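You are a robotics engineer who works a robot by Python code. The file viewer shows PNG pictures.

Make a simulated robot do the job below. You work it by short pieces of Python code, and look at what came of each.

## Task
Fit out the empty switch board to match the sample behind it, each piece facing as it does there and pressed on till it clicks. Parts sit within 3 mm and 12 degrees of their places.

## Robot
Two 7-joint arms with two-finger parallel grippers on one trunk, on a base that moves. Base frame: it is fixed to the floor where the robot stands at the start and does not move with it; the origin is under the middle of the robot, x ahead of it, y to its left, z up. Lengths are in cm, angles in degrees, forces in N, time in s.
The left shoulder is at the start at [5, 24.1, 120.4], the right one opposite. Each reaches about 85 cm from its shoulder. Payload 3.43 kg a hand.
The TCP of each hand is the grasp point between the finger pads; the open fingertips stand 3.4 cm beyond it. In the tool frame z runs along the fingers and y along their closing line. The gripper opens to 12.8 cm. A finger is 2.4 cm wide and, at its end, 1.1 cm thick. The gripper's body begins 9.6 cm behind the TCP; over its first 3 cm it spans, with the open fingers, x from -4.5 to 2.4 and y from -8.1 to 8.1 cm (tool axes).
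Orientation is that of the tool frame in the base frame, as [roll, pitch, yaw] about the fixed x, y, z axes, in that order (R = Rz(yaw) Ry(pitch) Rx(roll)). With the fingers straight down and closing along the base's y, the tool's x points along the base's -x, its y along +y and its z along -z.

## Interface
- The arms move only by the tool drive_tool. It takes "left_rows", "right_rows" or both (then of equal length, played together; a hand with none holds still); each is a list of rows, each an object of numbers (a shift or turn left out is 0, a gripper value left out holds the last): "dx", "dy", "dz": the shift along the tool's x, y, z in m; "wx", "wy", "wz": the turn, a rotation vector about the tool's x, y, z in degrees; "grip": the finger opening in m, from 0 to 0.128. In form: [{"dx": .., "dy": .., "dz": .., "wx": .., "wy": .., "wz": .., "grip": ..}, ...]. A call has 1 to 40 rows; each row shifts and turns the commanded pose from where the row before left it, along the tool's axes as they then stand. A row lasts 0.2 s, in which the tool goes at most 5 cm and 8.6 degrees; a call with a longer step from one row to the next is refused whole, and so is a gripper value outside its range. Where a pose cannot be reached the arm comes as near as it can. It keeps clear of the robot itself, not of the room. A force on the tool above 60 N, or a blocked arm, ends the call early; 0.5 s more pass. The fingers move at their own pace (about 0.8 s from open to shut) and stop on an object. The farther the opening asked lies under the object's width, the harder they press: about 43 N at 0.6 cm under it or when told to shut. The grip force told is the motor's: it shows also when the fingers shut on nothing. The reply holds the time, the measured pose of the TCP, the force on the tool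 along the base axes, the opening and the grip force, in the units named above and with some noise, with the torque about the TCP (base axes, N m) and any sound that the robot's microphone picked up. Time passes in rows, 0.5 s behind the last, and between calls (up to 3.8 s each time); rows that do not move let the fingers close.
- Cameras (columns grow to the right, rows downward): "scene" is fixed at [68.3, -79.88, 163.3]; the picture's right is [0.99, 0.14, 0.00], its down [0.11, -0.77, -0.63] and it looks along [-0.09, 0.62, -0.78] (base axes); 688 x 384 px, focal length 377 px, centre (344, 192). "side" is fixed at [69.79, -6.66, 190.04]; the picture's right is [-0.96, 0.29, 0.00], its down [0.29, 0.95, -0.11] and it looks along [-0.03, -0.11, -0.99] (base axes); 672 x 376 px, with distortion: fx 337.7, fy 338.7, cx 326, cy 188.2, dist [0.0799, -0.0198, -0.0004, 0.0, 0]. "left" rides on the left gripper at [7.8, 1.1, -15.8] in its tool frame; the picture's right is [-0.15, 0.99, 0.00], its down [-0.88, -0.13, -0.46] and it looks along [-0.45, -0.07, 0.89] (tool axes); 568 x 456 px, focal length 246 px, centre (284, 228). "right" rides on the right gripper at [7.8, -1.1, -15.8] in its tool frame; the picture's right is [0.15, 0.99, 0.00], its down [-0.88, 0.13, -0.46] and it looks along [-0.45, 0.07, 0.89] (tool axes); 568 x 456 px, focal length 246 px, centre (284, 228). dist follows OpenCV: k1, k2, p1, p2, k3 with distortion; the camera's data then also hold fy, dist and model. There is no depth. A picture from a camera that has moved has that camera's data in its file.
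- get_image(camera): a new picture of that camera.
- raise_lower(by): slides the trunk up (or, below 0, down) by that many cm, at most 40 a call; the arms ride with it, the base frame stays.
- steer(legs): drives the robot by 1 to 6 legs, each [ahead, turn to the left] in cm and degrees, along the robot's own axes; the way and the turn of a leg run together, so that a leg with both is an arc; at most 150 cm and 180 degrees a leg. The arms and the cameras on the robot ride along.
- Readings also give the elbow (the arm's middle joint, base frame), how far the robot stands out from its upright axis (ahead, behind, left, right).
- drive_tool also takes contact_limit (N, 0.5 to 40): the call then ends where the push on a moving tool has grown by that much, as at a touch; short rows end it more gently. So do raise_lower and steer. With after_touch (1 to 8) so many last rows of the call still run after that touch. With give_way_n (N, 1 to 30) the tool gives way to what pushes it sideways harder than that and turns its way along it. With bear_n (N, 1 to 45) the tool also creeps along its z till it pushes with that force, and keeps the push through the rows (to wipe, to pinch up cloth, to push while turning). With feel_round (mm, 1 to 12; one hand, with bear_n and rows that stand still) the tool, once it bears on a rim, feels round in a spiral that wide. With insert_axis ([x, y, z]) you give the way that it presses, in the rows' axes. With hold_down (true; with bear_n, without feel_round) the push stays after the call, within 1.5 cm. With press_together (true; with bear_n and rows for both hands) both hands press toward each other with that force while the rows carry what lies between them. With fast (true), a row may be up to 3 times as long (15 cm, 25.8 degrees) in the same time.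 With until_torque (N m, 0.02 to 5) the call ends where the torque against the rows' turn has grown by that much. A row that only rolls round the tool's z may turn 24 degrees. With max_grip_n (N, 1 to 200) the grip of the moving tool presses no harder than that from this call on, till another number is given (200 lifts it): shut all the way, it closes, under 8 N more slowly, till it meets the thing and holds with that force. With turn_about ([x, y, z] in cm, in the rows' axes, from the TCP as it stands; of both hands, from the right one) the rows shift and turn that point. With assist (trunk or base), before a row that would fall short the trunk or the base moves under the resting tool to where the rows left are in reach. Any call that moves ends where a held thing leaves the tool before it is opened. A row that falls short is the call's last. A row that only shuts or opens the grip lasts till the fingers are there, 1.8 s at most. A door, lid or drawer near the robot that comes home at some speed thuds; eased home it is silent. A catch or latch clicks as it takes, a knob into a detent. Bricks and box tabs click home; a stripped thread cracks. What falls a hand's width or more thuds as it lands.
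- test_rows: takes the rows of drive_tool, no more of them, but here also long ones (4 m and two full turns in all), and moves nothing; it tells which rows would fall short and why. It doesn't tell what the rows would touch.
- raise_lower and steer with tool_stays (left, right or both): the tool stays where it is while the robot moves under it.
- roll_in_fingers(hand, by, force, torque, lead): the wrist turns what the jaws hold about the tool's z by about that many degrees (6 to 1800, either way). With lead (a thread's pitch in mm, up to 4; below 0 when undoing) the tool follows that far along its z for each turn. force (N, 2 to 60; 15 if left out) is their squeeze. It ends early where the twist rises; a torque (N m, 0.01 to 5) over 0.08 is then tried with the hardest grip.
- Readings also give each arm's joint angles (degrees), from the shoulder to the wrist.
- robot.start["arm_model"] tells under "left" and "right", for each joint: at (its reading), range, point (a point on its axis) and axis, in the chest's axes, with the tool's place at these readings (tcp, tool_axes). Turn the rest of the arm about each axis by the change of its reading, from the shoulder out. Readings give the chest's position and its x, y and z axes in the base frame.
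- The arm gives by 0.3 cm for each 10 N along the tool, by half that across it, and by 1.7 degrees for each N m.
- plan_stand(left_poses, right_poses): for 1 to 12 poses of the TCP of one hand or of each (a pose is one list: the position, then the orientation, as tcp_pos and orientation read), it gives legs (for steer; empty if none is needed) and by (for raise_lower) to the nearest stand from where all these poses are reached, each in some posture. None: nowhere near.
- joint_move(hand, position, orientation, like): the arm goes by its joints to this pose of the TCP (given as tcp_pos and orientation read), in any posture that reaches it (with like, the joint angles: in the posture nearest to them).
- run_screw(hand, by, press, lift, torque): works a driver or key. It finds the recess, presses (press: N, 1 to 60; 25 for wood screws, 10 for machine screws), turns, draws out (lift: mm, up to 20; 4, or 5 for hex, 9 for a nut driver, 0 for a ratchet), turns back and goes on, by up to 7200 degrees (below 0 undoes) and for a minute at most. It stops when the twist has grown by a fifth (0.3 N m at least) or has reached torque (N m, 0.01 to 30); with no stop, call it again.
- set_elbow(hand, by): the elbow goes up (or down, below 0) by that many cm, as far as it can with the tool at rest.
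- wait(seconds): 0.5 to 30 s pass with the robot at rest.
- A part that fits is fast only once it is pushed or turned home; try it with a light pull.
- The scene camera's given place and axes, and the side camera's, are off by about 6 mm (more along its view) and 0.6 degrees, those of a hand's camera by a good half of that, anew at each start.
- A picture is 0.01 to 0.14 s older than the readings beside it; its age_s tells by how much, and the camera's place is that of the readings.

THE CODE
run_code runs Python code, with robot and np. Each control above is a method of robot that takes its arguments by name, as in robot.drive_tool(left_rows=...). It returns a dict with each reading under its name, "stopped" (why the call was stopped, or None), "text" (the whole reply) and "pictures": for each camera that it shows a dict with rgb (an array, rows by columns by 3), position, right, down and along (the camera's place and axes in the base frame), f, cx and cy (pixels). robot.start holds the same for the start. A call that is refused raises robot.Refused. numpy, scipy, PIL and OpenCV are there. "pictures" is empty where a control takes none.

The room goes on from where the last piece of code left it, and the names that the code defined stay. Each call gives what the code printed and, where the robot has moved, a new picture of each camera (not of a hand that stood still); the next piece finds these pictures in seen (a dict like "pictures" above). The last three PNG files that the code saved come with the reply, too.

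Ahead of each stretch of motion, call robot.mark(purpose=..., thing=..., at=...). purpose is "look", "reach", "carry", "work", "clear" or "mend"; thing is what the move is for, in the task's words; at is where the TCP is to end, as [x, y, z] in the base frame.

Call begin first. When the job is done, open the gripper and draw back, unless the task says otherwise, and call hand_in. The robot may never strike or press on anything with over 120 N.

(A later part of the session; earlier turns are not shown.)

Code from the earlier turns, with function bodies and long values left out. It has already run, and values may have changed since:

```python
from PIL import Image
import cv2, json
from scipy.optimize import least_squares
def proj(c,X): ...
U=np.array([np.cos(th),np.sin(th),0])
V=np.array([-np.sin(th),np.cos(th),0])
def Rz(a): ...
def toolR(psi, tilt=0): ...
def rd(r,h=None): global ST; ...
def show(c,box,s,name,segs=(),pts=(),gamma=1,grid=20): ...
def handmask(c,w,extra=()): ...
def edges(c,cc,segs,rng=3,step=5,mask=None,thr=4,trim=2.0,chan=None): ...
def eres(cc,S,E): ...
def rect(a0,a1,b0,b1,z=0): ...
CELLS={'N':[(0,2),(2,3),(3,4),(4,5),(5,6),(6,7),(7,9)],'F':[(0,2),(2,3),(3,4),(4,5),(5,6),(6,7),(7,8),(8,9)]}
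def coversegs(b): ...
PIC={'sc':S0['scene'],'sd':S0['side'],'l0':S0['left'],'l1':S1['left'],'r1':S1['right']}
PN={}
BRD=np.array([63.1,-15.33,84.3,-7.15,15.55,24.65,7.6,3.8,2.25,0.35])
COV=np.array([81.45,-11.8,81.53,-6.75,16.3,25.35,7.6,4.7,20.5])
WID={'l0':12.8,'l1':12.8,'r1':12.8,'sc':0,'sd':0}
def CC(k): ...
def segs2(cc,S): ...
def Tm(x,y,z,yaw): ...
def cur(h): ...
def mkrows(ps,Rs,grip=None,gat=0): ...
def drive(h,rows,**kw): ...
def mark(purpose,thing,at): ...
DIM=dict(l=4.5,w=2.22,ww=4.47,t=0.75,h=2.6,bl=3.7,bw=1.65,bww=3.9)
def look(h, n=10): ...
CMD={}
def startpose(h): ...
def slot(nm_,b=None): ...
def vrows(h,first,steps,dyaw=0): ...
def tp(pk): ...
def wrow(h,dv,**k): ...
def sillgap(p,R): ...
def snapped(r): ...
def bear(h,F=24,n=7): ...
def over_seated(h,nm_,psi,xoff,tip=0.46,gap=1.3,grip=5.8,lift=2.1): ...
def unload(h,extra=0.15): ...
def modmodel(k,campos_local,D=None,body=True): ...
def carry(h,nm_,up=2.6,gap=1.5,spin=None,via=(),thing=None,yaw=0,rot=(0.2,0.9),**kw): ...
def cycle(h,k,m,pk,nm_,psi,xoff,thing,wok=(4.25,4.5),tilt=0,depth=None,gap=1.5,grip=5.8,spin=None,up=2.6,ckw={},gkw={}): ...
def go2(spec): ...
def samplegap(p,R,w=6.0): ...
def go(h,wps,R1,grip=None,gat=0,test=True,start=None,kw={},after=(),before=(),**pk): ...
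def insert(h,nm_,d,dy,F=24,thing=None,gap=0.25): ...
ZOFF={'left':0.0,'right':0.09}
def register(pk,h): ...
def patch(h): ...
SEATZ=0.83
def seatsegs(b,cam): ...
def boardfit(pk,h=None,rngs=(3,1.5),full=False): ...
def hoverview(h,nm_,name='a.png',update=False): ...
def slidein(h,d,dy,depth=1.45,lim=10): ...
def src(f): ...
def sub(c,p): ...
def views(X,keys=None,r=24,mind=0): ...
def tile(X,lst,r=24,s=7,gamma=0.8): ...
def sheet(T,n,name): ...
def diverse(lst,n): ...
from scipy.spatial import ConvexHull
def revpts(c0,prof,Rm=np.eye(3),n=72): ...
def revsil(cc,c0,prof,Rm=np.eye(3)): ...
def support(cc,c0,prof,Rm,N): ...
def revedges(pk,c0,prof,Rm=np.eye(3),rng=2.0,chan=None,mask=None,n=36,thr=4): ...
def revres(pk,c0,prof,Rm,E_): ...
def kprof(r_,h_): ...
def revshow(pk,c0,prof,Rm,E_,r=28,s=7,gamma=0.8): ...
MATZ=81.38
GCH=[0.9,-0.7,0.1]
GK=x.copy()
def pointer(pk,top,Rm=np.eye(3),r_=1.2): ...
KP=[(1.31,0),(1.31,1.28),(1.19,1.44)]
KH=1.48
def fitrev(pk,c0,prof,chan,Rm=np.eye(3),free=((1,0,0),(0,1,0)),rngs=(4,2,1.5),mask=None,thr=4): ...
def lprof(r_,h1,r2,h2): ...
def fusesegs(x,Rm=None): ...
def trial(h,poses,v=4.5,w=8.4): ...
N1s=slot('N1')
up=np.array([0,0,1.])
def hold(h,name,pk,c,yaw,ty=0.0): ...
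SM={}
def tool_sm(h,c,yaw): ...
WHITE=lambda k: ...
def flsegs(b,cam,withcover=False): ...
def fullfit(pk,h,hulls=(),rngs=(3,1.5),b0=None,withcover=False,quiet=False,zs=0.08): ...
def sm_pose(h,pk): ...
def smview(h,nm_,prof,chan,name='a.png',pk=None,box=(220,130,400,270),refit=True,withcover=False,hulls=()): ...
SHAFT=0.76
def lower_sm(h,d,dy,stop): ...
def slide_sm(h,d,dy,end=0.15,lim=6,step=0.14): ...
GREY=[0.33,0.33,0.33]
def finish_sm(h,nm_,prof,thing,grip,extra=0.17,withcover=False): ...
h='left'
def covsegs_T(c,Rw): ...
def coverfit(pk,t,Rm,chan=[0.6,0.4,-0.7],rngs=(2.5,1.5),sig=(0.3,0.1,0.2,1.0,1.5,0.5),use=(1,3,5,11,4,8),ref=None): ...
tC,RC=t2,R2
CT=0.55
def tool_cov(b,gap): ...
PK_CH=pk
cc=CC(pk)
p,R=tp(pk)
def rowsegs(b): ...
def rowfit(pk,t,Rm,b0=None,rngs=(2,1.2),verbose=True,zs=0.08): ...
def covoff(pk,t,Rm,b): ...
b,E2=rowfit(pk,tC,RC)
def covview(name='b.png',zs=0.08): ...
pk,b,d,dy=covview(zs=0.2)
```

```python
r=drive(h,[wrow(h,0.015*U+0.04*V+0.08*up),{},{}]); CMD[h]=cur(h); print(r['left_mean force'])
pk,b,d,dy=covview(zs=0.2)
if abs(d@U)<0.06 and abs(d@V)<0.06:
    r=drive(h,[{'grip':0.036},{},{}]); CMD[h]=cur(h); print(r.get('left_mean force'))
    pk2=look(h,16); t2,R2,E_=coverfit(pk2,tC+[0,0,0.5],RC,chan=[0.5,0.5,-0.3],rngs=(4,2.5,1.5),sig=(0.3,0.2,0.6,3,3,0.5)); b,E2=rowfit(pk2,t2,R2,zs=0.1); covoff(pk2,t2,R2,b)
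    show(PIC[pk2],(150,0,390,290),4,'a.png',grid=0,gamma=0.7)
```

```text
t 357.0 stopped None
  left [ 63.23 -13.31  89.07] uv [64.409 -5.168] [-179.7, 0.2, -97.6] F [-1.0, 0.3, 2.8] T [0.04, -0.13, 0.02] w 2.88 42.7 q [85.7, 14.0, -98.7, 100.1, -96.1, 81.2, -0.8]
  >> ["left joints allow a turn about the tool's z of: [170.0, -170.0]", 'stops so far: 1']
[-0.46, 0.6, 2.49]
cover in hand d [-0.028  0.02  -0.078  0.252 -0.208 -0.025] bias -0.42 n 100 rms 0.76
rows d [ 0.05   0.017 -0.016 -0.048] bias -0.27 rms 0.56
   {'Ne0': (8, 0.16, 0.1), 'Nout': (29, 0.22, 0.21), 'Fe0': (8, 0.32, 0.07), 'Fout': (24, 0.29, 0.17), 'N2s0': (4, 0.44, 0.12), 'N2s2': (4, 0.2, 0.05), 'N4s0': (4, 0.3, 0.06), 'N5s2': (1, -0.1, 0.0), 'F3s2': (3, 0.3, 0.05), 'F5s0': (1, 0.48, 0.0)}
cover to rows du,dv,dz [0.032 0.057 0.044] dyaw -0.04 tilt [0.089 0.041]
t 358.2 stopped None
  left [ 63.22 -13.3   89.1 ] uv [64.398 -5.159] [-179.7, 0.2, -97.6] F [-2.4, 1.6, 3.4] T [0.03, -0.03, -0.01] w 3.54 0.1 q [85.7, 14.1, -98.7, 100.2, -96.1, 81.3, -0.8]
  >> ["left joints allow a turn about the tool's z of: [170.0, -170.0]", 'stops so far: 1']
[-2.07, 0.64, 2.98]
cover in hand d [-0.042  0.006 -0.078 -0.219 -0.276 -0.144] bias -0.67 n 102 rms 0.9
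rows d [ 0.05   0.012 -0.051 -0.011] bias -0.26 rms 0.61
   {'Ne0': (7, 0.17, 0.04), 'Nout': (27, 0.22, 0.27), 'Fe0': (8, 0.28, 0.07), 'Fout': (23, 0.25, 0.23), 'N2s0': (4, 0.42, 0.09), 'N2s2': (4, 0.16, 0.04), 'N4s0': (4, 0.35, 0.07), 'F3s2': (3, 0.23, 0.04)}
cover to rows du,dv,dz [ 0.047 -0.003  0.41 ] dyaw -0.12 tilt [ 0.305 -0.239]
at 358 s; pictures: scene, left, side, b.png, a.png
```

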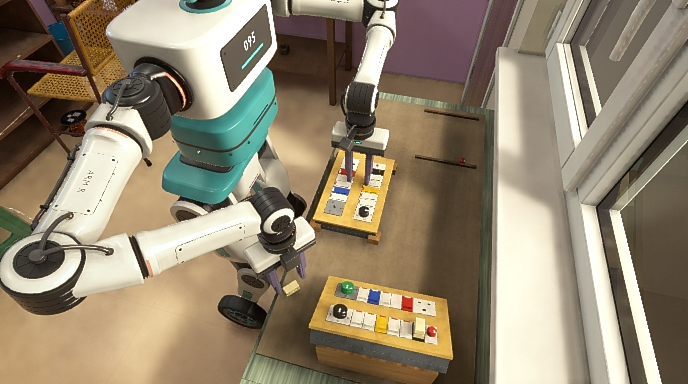

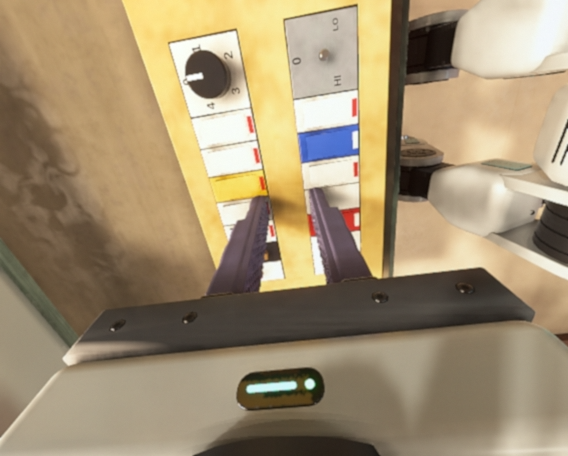

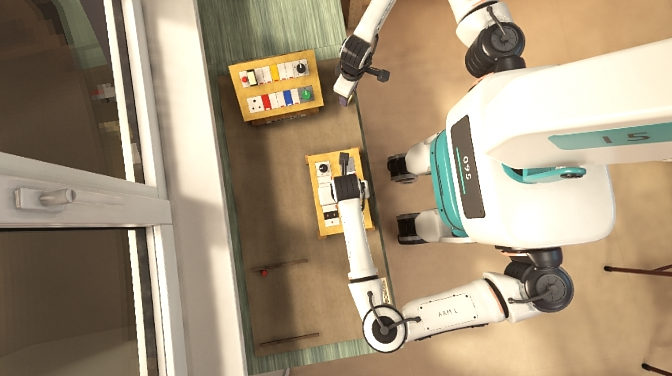

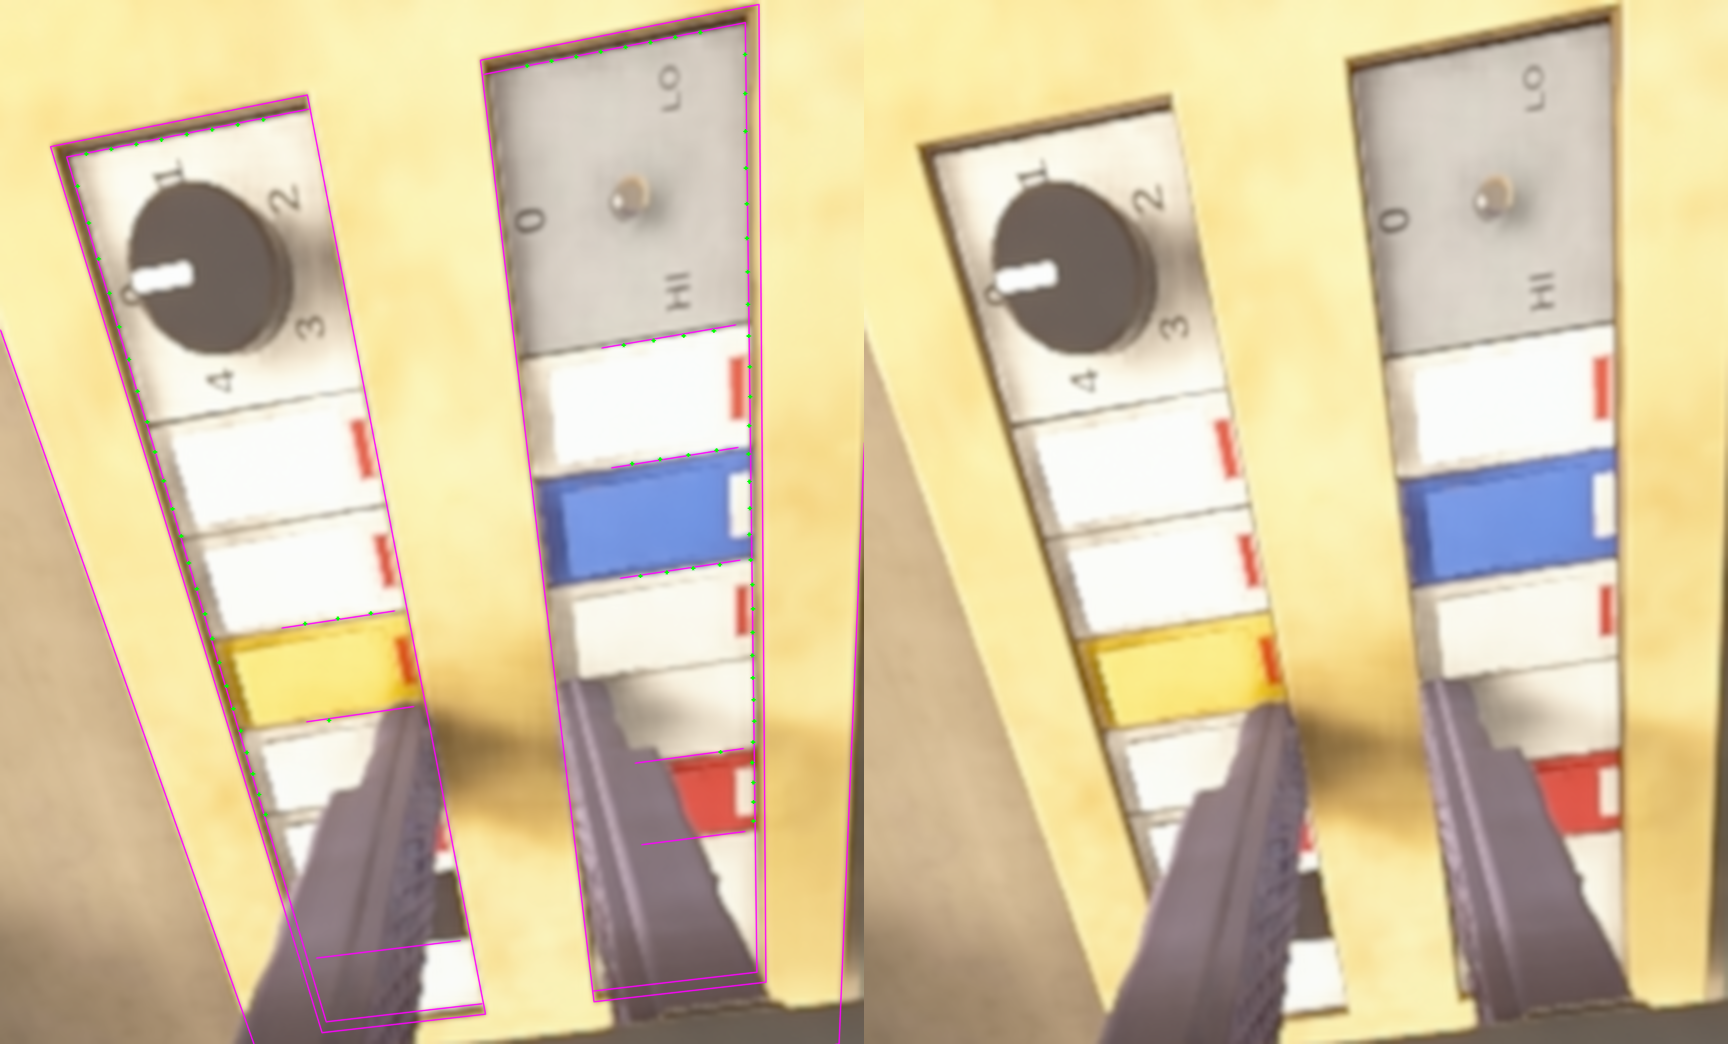

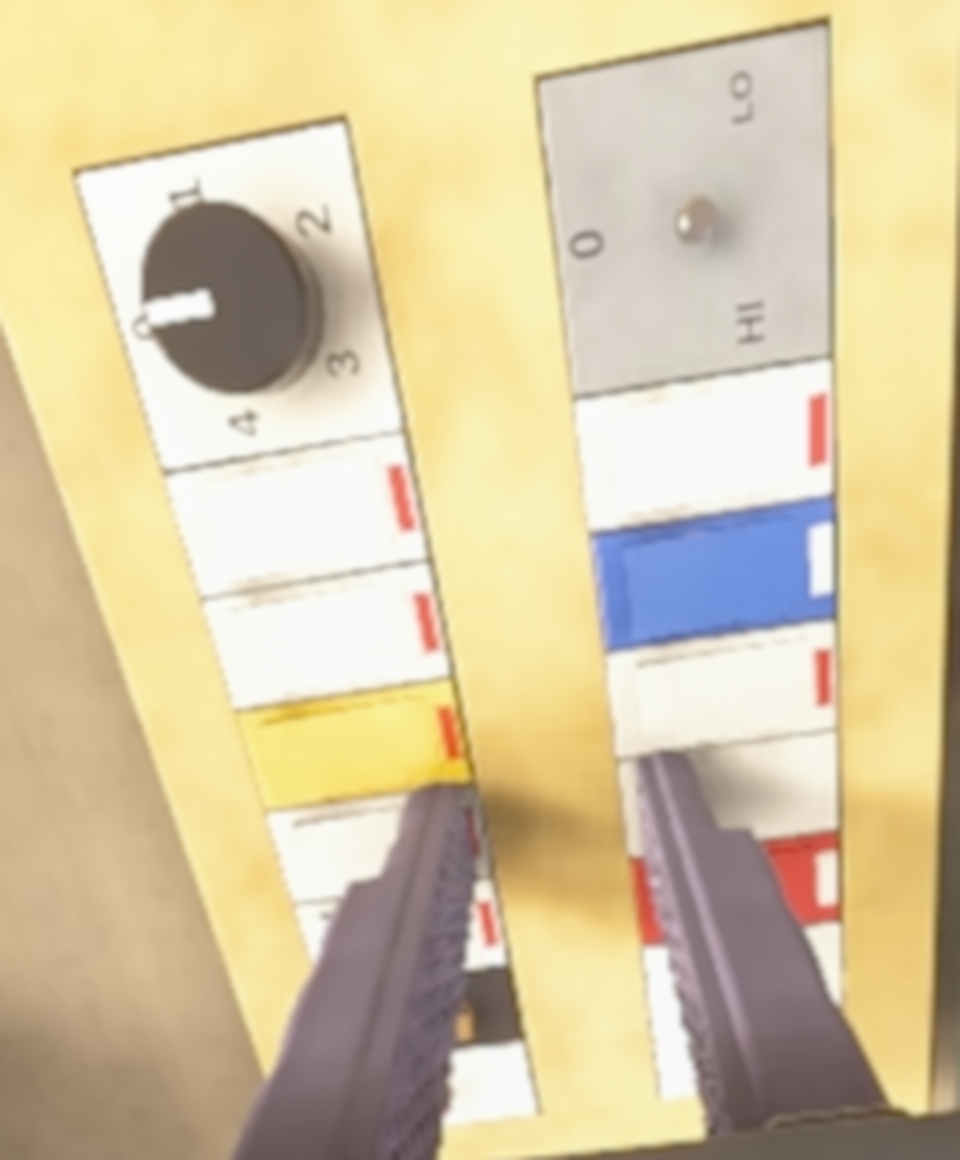

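```python
p,R=tp(pk2); cc_=R@t2+p; tgp=cc_+up*3.4   # fingertips on the cover's centre
p0,R0=startpose(h); dd=tgp-p; print(dd@U,dd@V,dd[2])
mark('work','cover plate',p0+dd)
ps=[p0,p0+up*0.55,p0+up*0.85+0.35*dd*[1,1,0],p0+up*0.85+0.75*dd*[1,1,0],p0+up*0.65+dd*[1,1,0]]
rows=mkrows(ps,[R0]*len(ps),grip=0.0,gat=1)+[{}]
rows+=mkrows([ps[-1],p0+dd+up*0.5,p0+dd+up*0.22],[R0]*3)
r=drive(h,rows,contact_limit=6); CMD[h]=cur(h)
if ST['left_grip_width']<0.3:
    r=bear(h,24,n=9); print('SNAP',snapped(r))
pk3=look(h,16); t3,R3,E_=coverfit(pk3,np.array([0,0,3.45]),RC,chan=[0.5,0.5,-0.3],rngs=(4,2.5,1.5),sig=(0.3,0.2,0.6,3,3,0.5)); b,E2=rowfit(pk3,t3,R3,zs=0.1); covoff(pk3,t3,R3,b)
show(PIC[pk3],(150,0,390,290),4,'a.png',grid=0,gamma=0.9)
```

```text
0.03549543671627607 -2.1773688138377723 -0.09435331275378189
t 360.3 stopped None
  left [ 63.02 -15.55  89.16] uv [64.485 -7.416] [-179.7, 0.2, -97.6] F [-0.1, 0.1, -0.2] T [0.01, -0.01, 0.01] w 0.03 33.2 q [85.4, 10.2, -98.3, 96.5, -95.7, 81.6, -0.6]
  >> ["left joints allow a turn about the tool's z of: [170.0, -170.0]", 'stops so far: 1']
t 362.2 stopped None
  left [ 63.06 -15.6   88.74] uv [64.531 -7.461] [-179.7, 0.1, -97.6] F [-0.9, 4.6, 23.2] T [0.15, 0.16, -0.01] w 0.03 33.1 q [84.9, 10.0, -98.5, 96.0, -96.2, 81.3, -0.9]
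  >> ["left joints allow a turn about the tool's z of: [170.0, -190.0]", 'heard: snap', 'stops so far: 1']
SNAP True
cover in hand d [ 0.031  0.092 -0.216 -0.148 -0.33  -0.153] bias -0.66 n 87 rms 0.74
rows d [ 0.124 -0.036 -0.116 -0.026] bias -0.16 rms 1.01
   {'Ne0': (8, 0.24, 0.04), 'Nout': (30, -0.0, 0.45), 'Fe0': (7, -0.02, 0.1), 'Fout': (22, 0.14, 0.27), 'N2s0': (4, 0.21, 0.07), 'N2s2': (4, 0.35, 0.02), 'N4s0': (4, 0.15, 0.06), 'N5s2': (3, -0.11, 0.01), 'N7s0': (2, 0.41, 0.04), 'F3s2': (3, 0.34, 0.01)}
cover to rows du,dv,dz [0.056 0.013 0.493] dyaw -0.11 tilt [ 0.077 -0.289]
at 362 s; pictures: scene, left, side, a.png
```

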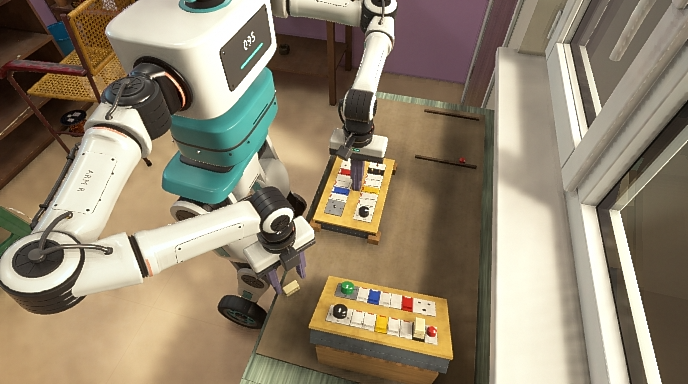

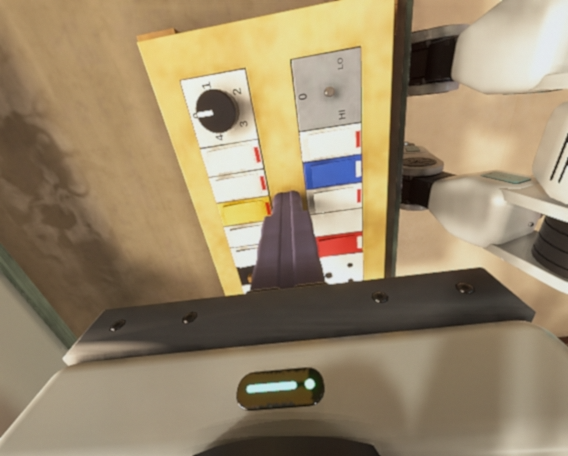

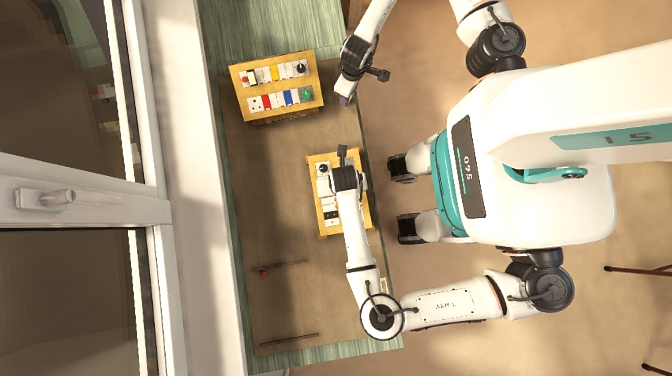

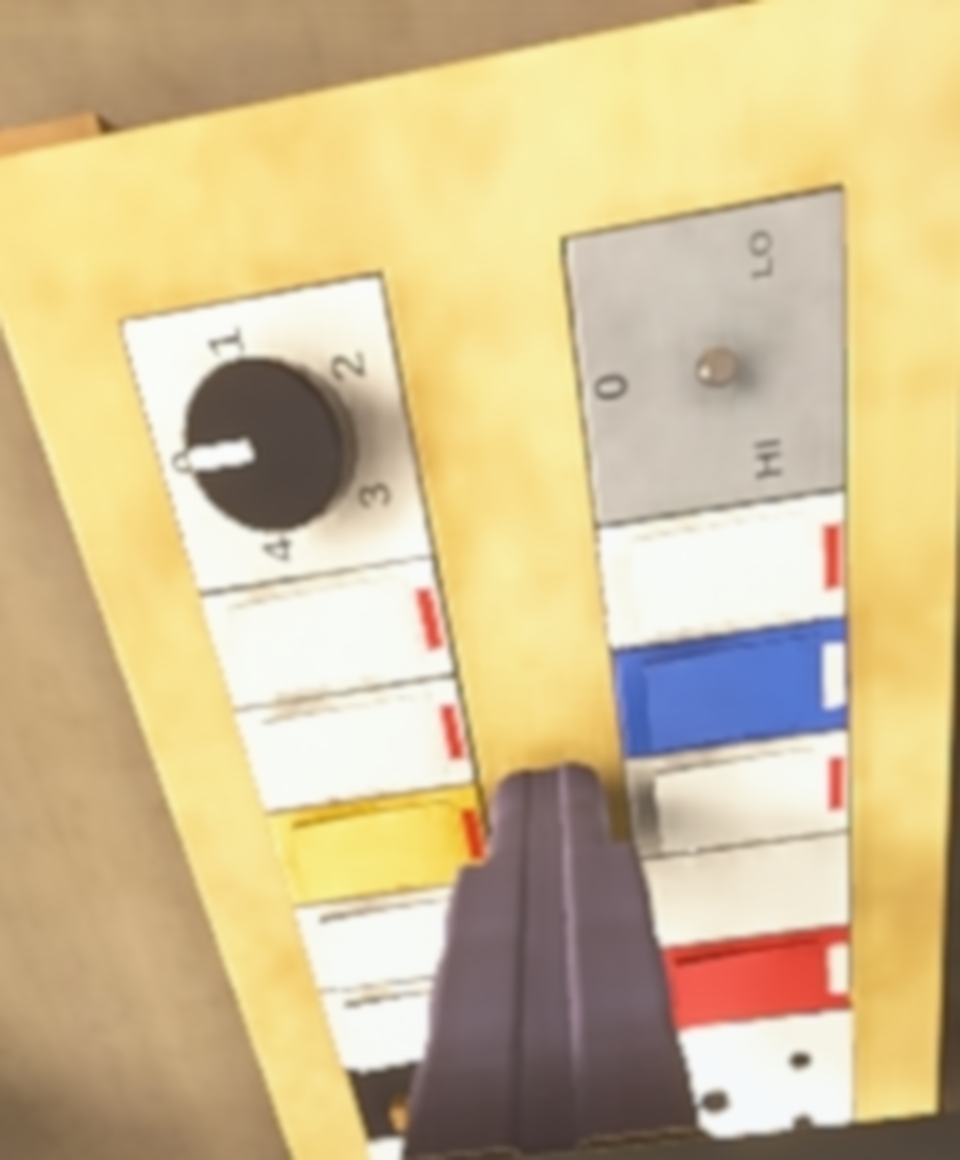

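```python
h='left'; cG=np.r_[GK[:2],MATZ]; PS0=33
R=toolR(PS0); tgG=cG+up*(0.42+3.4); p0,_=startpose(h); d=tgG-p0; d[2]=0
wps=[p0+up*2.4,np.r_[(p0+0.25*d)[:2],92.6],np.r_[(p0+0.75*d)[:2],92.4],np.r_[(p0+0.99*d)[:2],90.6],tgG+up*3.3]
ps,Rs=go(h,wps,R,grip=4.0,gat=4,rot=(0.12,0.9),w=8.2,spin=130.5,test='only')
mark('reach','green knob',tgG)
r=go(h,wps,R,grip=4.0,gat=4,rot=(0.12,0.9),w=8.2,spin=130.5,after=[{}])
pk=look(h,12); register(pk,h); cG2,E_=fitrev(pk,cG,KP,GCH); aG=pointer(pk,cG2+[0,0,KH]); print(cG2-cG,aG)
Image.fromarray(revshow(pk,cG2,KP,np.eye(3),E_,r=50,s=8)).save('a.png')
```

```text
25 every row is in reach
t 367.5 stopped None
  left [64.32  1.77 87.3 ] uv [63.574  9.928] [-179.9, 0.1, 32.8] F [-0.6, -0.3, -0.3] T [0.02, 0.02, 0.02] w 3.98 0.0 q [80.3, 43.1, -96.7, 117.8, -102.4, 81.6, 118.8]
  >> ["left joints allow a turn about the tool's z of: [290.0, -50.0]", 'stops so far: 1']
  err [ 0.01  -0.061 -1.076] [-0.041  0.169  0.101] vsCMD [ 0.01  -0.062 -1.076] [-0.041  0.169  0.101] read-cam [-0.059 -0.03  -0.124]
register [ 0.009  0.012  0.011  0.028 -0.012 -0.121] n 0
rev fit [64.477  1.832 81.38 ] bias 0.16 n 35 rms 1.18
[ 0.108 -0.03   0.   ] (np.float64(144.1380537826644), np.float64(145.8011157510737), np.float64(0.6778692461047984))
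at 368 s; pictures: scene, left, side, a.png
```

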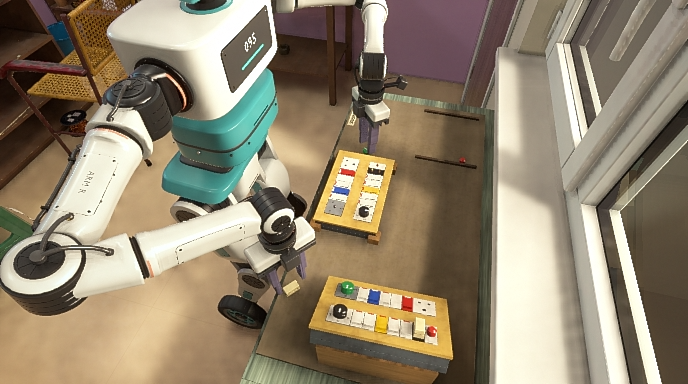

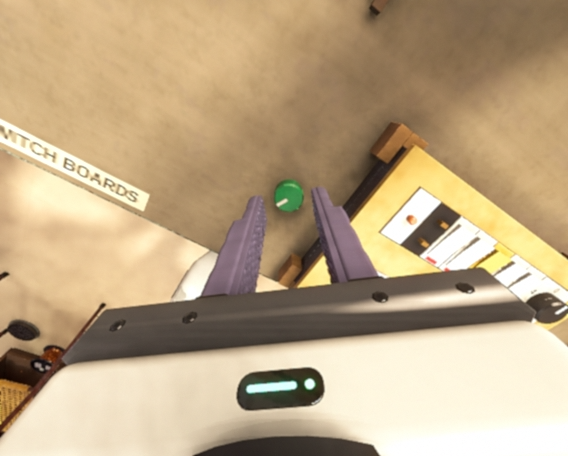

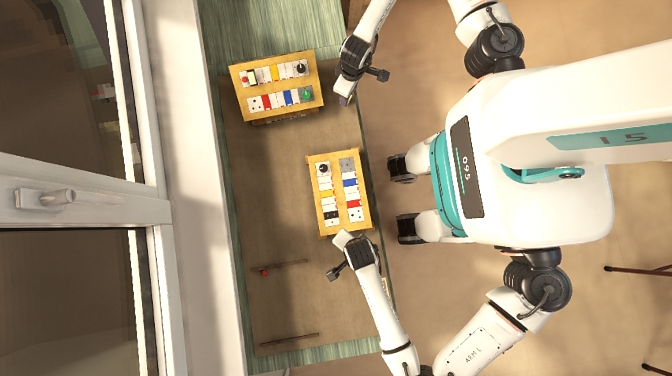

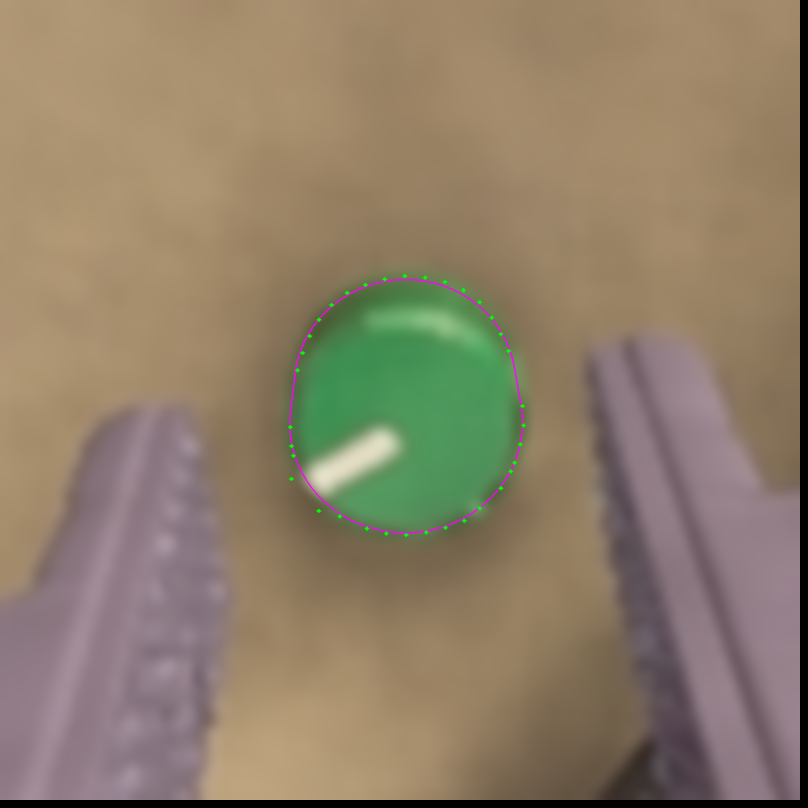

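```python
p,R0=tp(pk); R=toolR(PS0); tg=cG2+up*(0.42+3.4)
r=go(h,[tg],R,v=1.1,start=(p,startpose(h)[1]),after=[{},{'grip':0.0}])
pk2=look(h,14); register(pk2,h); p,R=tp(pk2)
c2,E_=fitrev(pk2,cG2,KP,GCH,free=[R[:,0]*[1,1,0]],mask=handmask(PIC[pk2],WID[pk2])*0,rngs=(2,1.5)); a2=pointer(pk2,c2+[0,0,KH]); print('in tool',R.T@(c2-p),a2)
Image.fromarray(revshow(pk2,c2,KP,np.eye(3),E_,r=36,s=10)).save('b.png')
if 2.4<ST['left_grip_width']<2.7 and abs(a2[1]-145.4)<4:
    hold(h,'green',pk2,c2,145.5,ty=-0.01)
    BRD2=b.copy(); FLZ=0.86
    p1,R1=tool_sm(h,N1s+up*(FLZ+SHAFT+1.0),BRD[3]); p0,_=startpose(h); d=p1-p0; d[2]=0
    mark('carry','green knob',p1-up*(1.0+SHAFT))
    r=go(h,[p0+up*3.2,np.r_[(p0+0.04*d)[:2],91.3],np.r_[(p0+0.35*d)[:2],93.0],np.r_[(p0+0.9*d)[:2],92.6],p1],R1,rot=(0.17,0.95),w=8.3,spin=BRD[3]-145.5,after=[{}])
    pk=look(h,14); show(PIC[pk],(170,90,410,290),5,'a.png',segs2(CC(pk),rowsegs(BRD)[0]),grid=20)
```

```text
t 369.2 stopped None
  left [64.51  1.84 85.08] uv [63.753 10.022] [-179.9, 0.1, 32.8] F [0.4, 0.2, -0.7] T [0.03, 0.0, 0.02] w 2.57 43.0 q [78.2, 42.3, -98.8, 115.8, -105.2, 78.9, 118.3]
  >> ["left joints allow a turn about the tool's z of: [290.0, -50.0]", 'stops so far: 1']
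  err [ 0.114  0.035 -0.076] [-0.012  0.277 -0.044] vsCMD [ 0.13  -0.016 -1.142] [-0.028  0.345 -0.004] read-cam [-0.081 -0.026 -0.044]
register [-0.     0.013  0.042  0.016 -0.056 -0.062] n 0
rev fit [64.535  1.869 81.38 ] bias 0.16 n 35 rms 1.99
in tool [-0.04  -0.013  3.787] (np.float64(144.62913255306606), np.float64(146.8477056447069), np.float64(0.6777102633084247))
held green [-0.04  -0.01   3.787] [ 179.831   -0.071 -112.607]
t 375.4 stopped None
  left [ 58.01 -22.85  91.13] uv [ 60.443 -15.294] [-179.7, -0.2, -119.9] F [-0.4, -0.2, 0.0] T [-0.01, -0.03, 0.0] w 2.57 42.8 q [85.5, -3.7, -95.7, 90.1, -94.8, 84.4, -15.8]
  >> ["left joints allow a turn about the tool's z of: [150.0, -190.0]", 'stops so far: 1']
  err [-0.258  0.05   0.022] [-0.483 -0.132  0.047] vsCMD [-0.113  0.036 -1.1  ] [-0.495  0.006  0.045] read-cam [ 0.139 -0.073 -0.203]
at 375 s; pictures: scene, left, side, b.png, a.png
```

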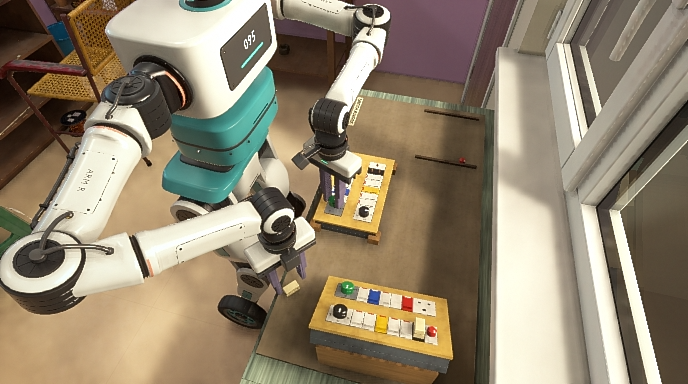

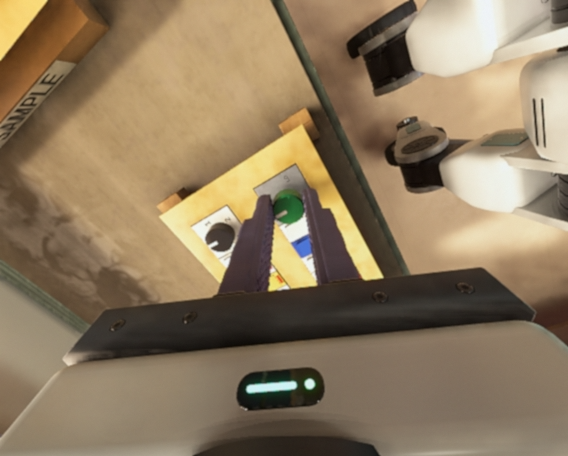

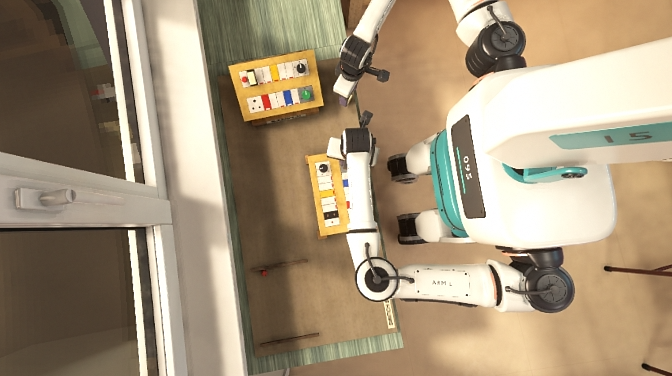

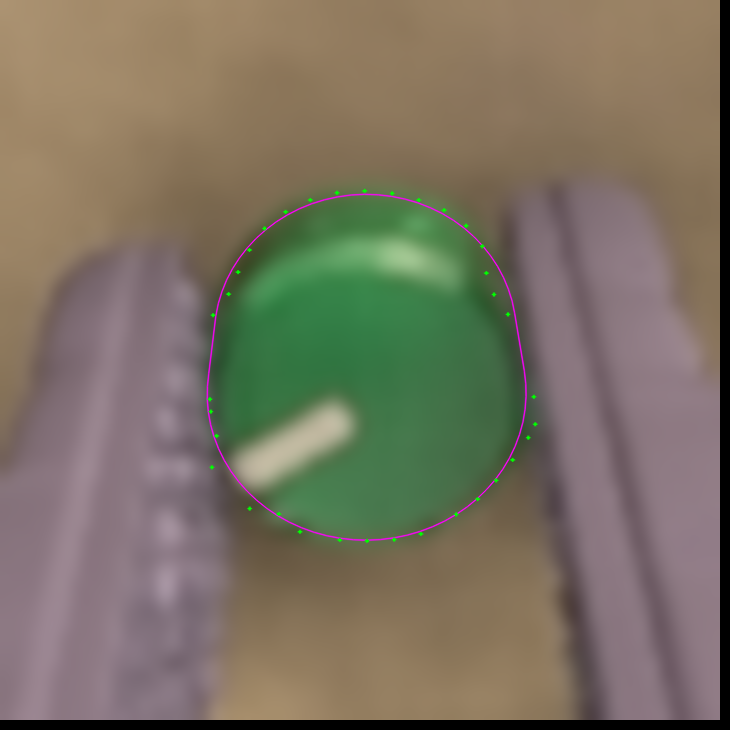

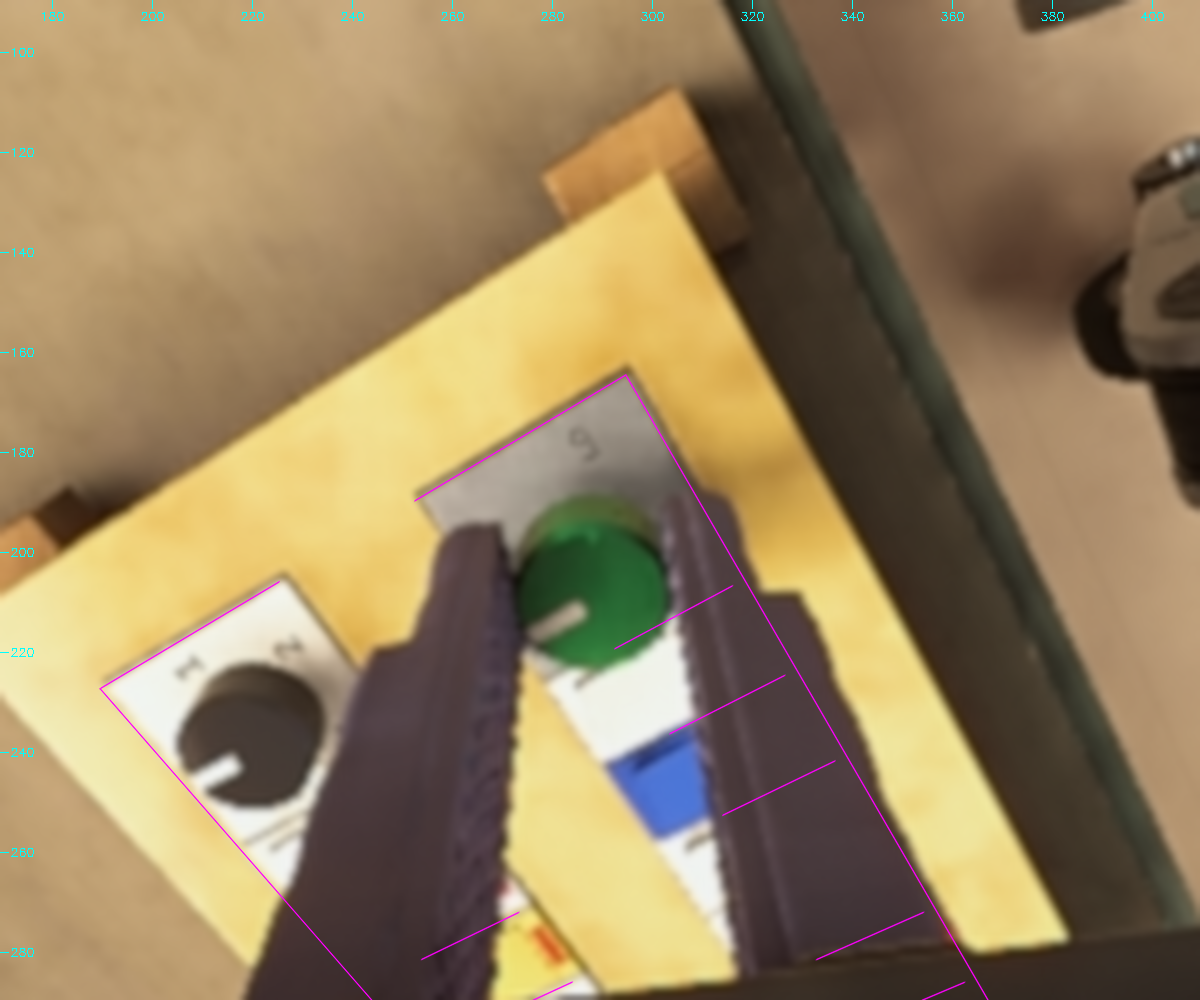

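```python
COFF=np.array([-0.03,-0.01,0.58])   # cover against the board
def topsegs(b,cam):
    """cover outline; per window edge the flange's top edge if it faces away, else the window's edge"""
    cv=np.r_[Tm(*b[:4])(COFF),b[3],COV[4:]]; S,pol=coversegs(cv); S=S.copy(); S0=coversegs(np.r_[Tm(*BRD[:4])(COFF),BRD[3],COV[4:]])[0]; Lh=4.5*b[8]-0.016; kind=['o']*4
    for w_,sg in enumerate((-1,1)):
        Fl=np.array(rect(sg*b[6]/2-2.25,sg*b[6]/2+2.25,-Lh,Lh),float)@Rz(b[3]).T+[b[0],b[1],b[2]+SEATZ]
        for j in range(4):
            i=4+4*w_+j; n=np.cross(S0[i,1]-S0[i,0],[0,0,1]); n/=np.linalg.norm(n); d=cam-S0[i].mean(0); t=n@d/d[2]
            if t<-0.25: S[i]=Fl[j]; kind.append('f')
            else: kind.append('w')
    return S,pol,kind
EXH=[revpts(slot('F1')+up*FLZ,KP)]
def covboard(pk,h,hulls=(),rngs=(3,1.5),quiet=False,zs=0.08,b0=None):
    b=(BRD if b0 is None else b0).copy(); bp=b.copy(); cc=CC(pk); cam=cc['position']; m=handmask(PIC[pk],WID[pk],list(hulls)+EXH); bp[2]-=ZOFF.get(h,0)*(pk not in PN)
    ye=Tm(*slot('F4'),BRD[3])(np.array([[x,y,z] for x in(-2.4,2.4) for y in(-1.2,1.2) for z in(0.6,1.2)],float)); mw=handmask(PIC[pk],WID[pk],list(hulls)+EXH+[ye])
    for rng in rngs:
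        S,pol,kind=topsegs(b,cam)
        E1=edges(PIC[pk],cc,(S[:4],pol[:4]),rng=rng,mask=m,step=7,thr=6,chan=[0.5,0.6,-0.3])
        E2=edges(PIC[pk],cc,(S,pol),rng=rng,mask=mw,step=6,thr=6,chan=[0.5,0.5,-1.0]); E2=E2[E2[:,0]>=4]
        def f(x):
            SS=topsegs(np.r_[x[:4],BRD[4:]],cam)[0]
            return np.r_[(eres(cc,SS,E1)+x[4])/0.35,(eres(cc,SS,E2)+x[5])/0.5,(x[:4]-bp[:4])/[.3,.3,zs,.4],(x[4]-0.15)/0.15,x[5]/0.3]
        s=least_squares(f,np.r_[b[:4],0,0],loss='soft_l1'); b[:4]=s.x[:4]
    E_=np.vstack([E1,E2]); S,pol,kind=topsegs(b,cam); e=eres(cc,S,E_)
    if not quiet:
        print('board d',(b[:4]-BRD[:4]).round(3),'bias',s.x[4:].round(2),'n',len(E1),len(E2),'rms',round(float(np.sqrt(np.mean(s.fun**2))),2))
        print('   ',{f'{int(j)}{kind[int(j)]}':(int((E_[:,0]==j).sum()),round(float(e[E_[:,0]==j].mean()),2)) for j in sorted(set(E_[:,0]))})
    return b,E_
def smview2(h,nm_,prof,chan,name='a.png',pk=None,box=(190,110,390,290),zs=0.08,hull=None):
    pk=pk or look(h,14); c,Rw=sm_pose(h,pk); cc=CC(pk); p,R=tp(pk); E0=np.zeros((0,4)); c2=c
    if chan is not None: c2,E0=fitrev(pk,c,prof,chan,Rm=Rw,free=[R[:,0]],rngs=(1.5,1.2))
    HP_=revpts(c,prof,Rw) if hull is None else hull@Rw.T+c
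    b,E_=covboard(pk,h,[HP_],zs=zs); d=slot(nm_,b)+[0,0,FLZ]-c
    dy=(b[3]-np.degrees(np.arctan2(Rw[1,0],Rw[0,0]))+180)%360-180
    print('to seat du,dv,dz',np.array([d@U,d@V,d[2]]),'dyaw',round(dy,2),'tilt',np.degrees(np.array([Rw[:,2]@U,Rw[:,2]@V])),'slip x',round(float((c2-c)@R[:,0]),3))
    Q=proj(cc,HP_); S=Q[ConvexHull(Q).vertices]; S1=revsil(cc,slot('F1',b)+up*FLZ,KP) if (slot('F1')-cc['position'])@cc['along']>5 else S
    show(PIC[pk],box,5.5,name,segs2(cc,topsegs(b,cc['position'])[0])+list(zip(S,np.roll(S,1,0)))+list(zip(S1,np.roll(S1,1,0))),np.vstack([E_[:,2:4],E0[:,:2]]),grid=0)
    return pk,b,d,dy
pk,b,d,dy=smview2('left','N1',KP,GCH,pk=pk)
cK,E_=fitrev(pk,slot('F1',b)+up*FLZ,KP,GREY,rngs=(2,1.5)); print('black knob vs model',(cK-slot('F1',b))@U,(cK-slot('F1',b))@V)
```

```text
rev fit [ 57.894 -22.805  87.547] bias -0.03 n 33 rms 1.26
board d [-0.08  -0.015 -0.014  0.238] bias [ 0.21 -0.22] n 48 24 rms 0.43
    {'0o': (23, -0.22), '1o': (7, -0.19), '3o': (18, -0.21), '4w': (7, 0.3), '5f': (7, 0.12), '7w': (2, 0.2), '8w': (6, 0.25), '9f': (1, 0.63), '11w': (1, 0.31)}
to seat du,dv,dz [ 0.204 -0.028 -1.796] dyaw 0.19 tilt [-0.192  0.463] slip x 0.042
rev fit [ 65.634 -23.745  85.75 ] bias -0.14 n 36 rms 0.7
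black knob vs model -0.054085693080569076 -0.0001300417828451297
at 375 s; pictures: a.png
```

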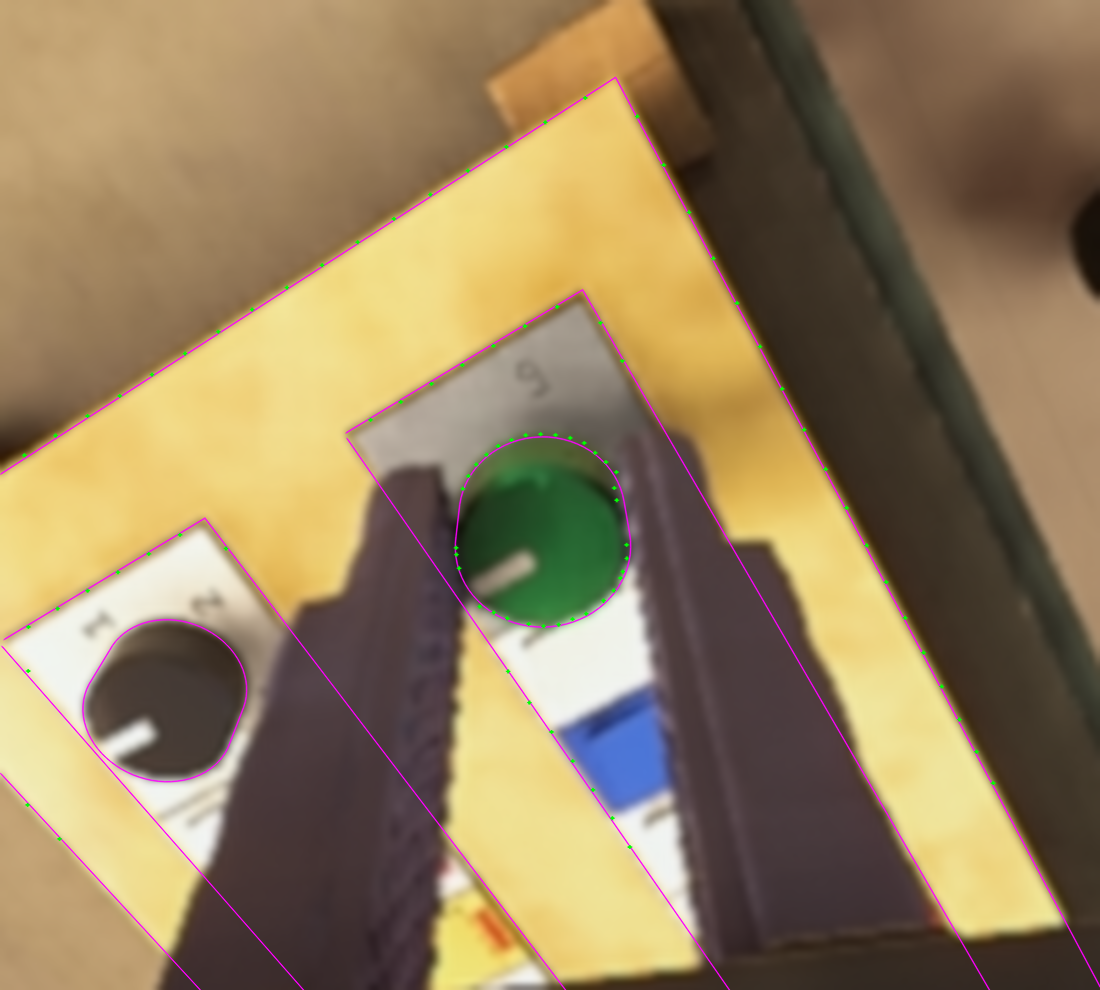

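```python
n_,t_,Rm_=SM[h]; SM[h]=(n_,t_+[0.02,0,0],Rm_)
mark('work','green knob',cur(h)[0]+d)
lower_sm(h,d,0,SHAFT+0.22)
pk,b,d,dy=smview2(h,'N1',KP,GCH,'b.png')
if np.hypot(d[0],d[1])<0.2:
    r=slide_sm(h,d,0)
    pk,b,d,dy=smview2(h,'N1',KP,GCH)
    if d[2]>-0.4:
        r=bear(h,20,n=7); print('SNAP',snapped(r)); pk,b,d,dy=smview2(h,'N1',KP,GCH)
```

```text
t 376.1 stopped None
  left [ 58.1  -22.9   90.47] uv [ 60.539 -15.332] [-180.0, 0.3, -120.1] F [0.3, -0.1, -0.1] T [0.02, 0.01, 0.01] w 2.57 42.7 q [84.8, -4.1, -96.4, 89.0, -95.1, 84.1, -16.4]
  >> ["left joints allow a turn about the tool's z of: [150.0, -190.0]", 'stops so far: 1']
rev fit [ 58.084 -22.798  86.709] bias -0.0 n 29 rms 1.35
board d [-0.033 -0.067 -0.057  0.071] bias [ 0.18 -0.27] n 52 24 rms 0.45
    {'0o': (24, -0.2), '1o': (8, -0.16), '3o': (20, -0.17), '4w': (8, 0.31), '5f': (6, 0.16), '7w': (2, 0.22), '8w': (6, 0.34), '9f': (1, 0.74), '11w': (1, 0.3)}
to seat du,dv,dz [ 0.053 -0.078 -1.001] dyaw 0.24 tilt [-0.04   0.016] slip x 0.025
t 378.2 stopped None
  left [ 58.23 -22.84  89.67] uv [ 60.66  -15.256] [179.9, 0.3, -120.1] F [-1.2, 1.5, 0.1] T [0.07, 0.02, 0.04] w 2.57 43.1 q [84.0, -4.5, -97.2, 88.2, -95.8, 83.4, -16.7]
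  >> ["left joints allow a turn about the tool's z of: [150.0, -190.0]", 'stops so far: 1']
rev fit [ 58.12  -22.87   85.931] bias -0.04 n 29 rms 0.89
board d [-0.027 -0.037  0.012  0.069] bias [ 0.26 -0.23] n 53 22 rms 0.44
    {'0o': (25, -0.28), '1o': (8, -0.26), '3o': (20, -0.27), '4w': (6, 0.27), '5f': (7, 0.1), '7w': (1, 0.19), '8w': (6, 0.34), '9f': (1, 0.76), '11w': (1, 0.27)}
to seat du,dv,dz [ 0.015  0.03  -0.155] dyaw 0.2 tilt [ 0.074 -0.072] slip x 0.014
t 379.7 stopped None
  left [ 58.18 -22.92  89.41] uv [ 60.621 -15.342] [179.9, 0.2, -120.0] F [-2.5, 5.3, 20.8] T [0.23, 0.12, 0.0] w 2.57 42.6 q [83.8, -4.6, -97.4, 87.8, -95.8, 83.3, -17.0]
  >> ["left joints allow a turn about the tool's z of: [150.0, -190.0]", 'heard: snap', 'stops so far: 1']
SNAP True
rev fit [ 58.176 -22.789  85.676] bias -0.05 n 30 rms 0.89
board d [ 0.043 -0.012 -0.061  0.141] bias [ 0.2  -0.29] n 53 23 rms 0.46
    {'0o': (25, -0.21), '1o': (8, -0.2), '3o': (20, -0.2), '4w': (6, 0.3), '5f': (7, 0.18), '7w': (1, 0.21), '8w': (6, 0.39), '9f': (2, 0.81), '11w': (1, 0.27)}
to seat du,dv,dz [ 0.046 -0.028  0.027] dyaw 0.24 tilt [ 0.086 -0.124] slip x 0.013
at 380 s; pictures: scene, left, side, b.png, a.png
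```

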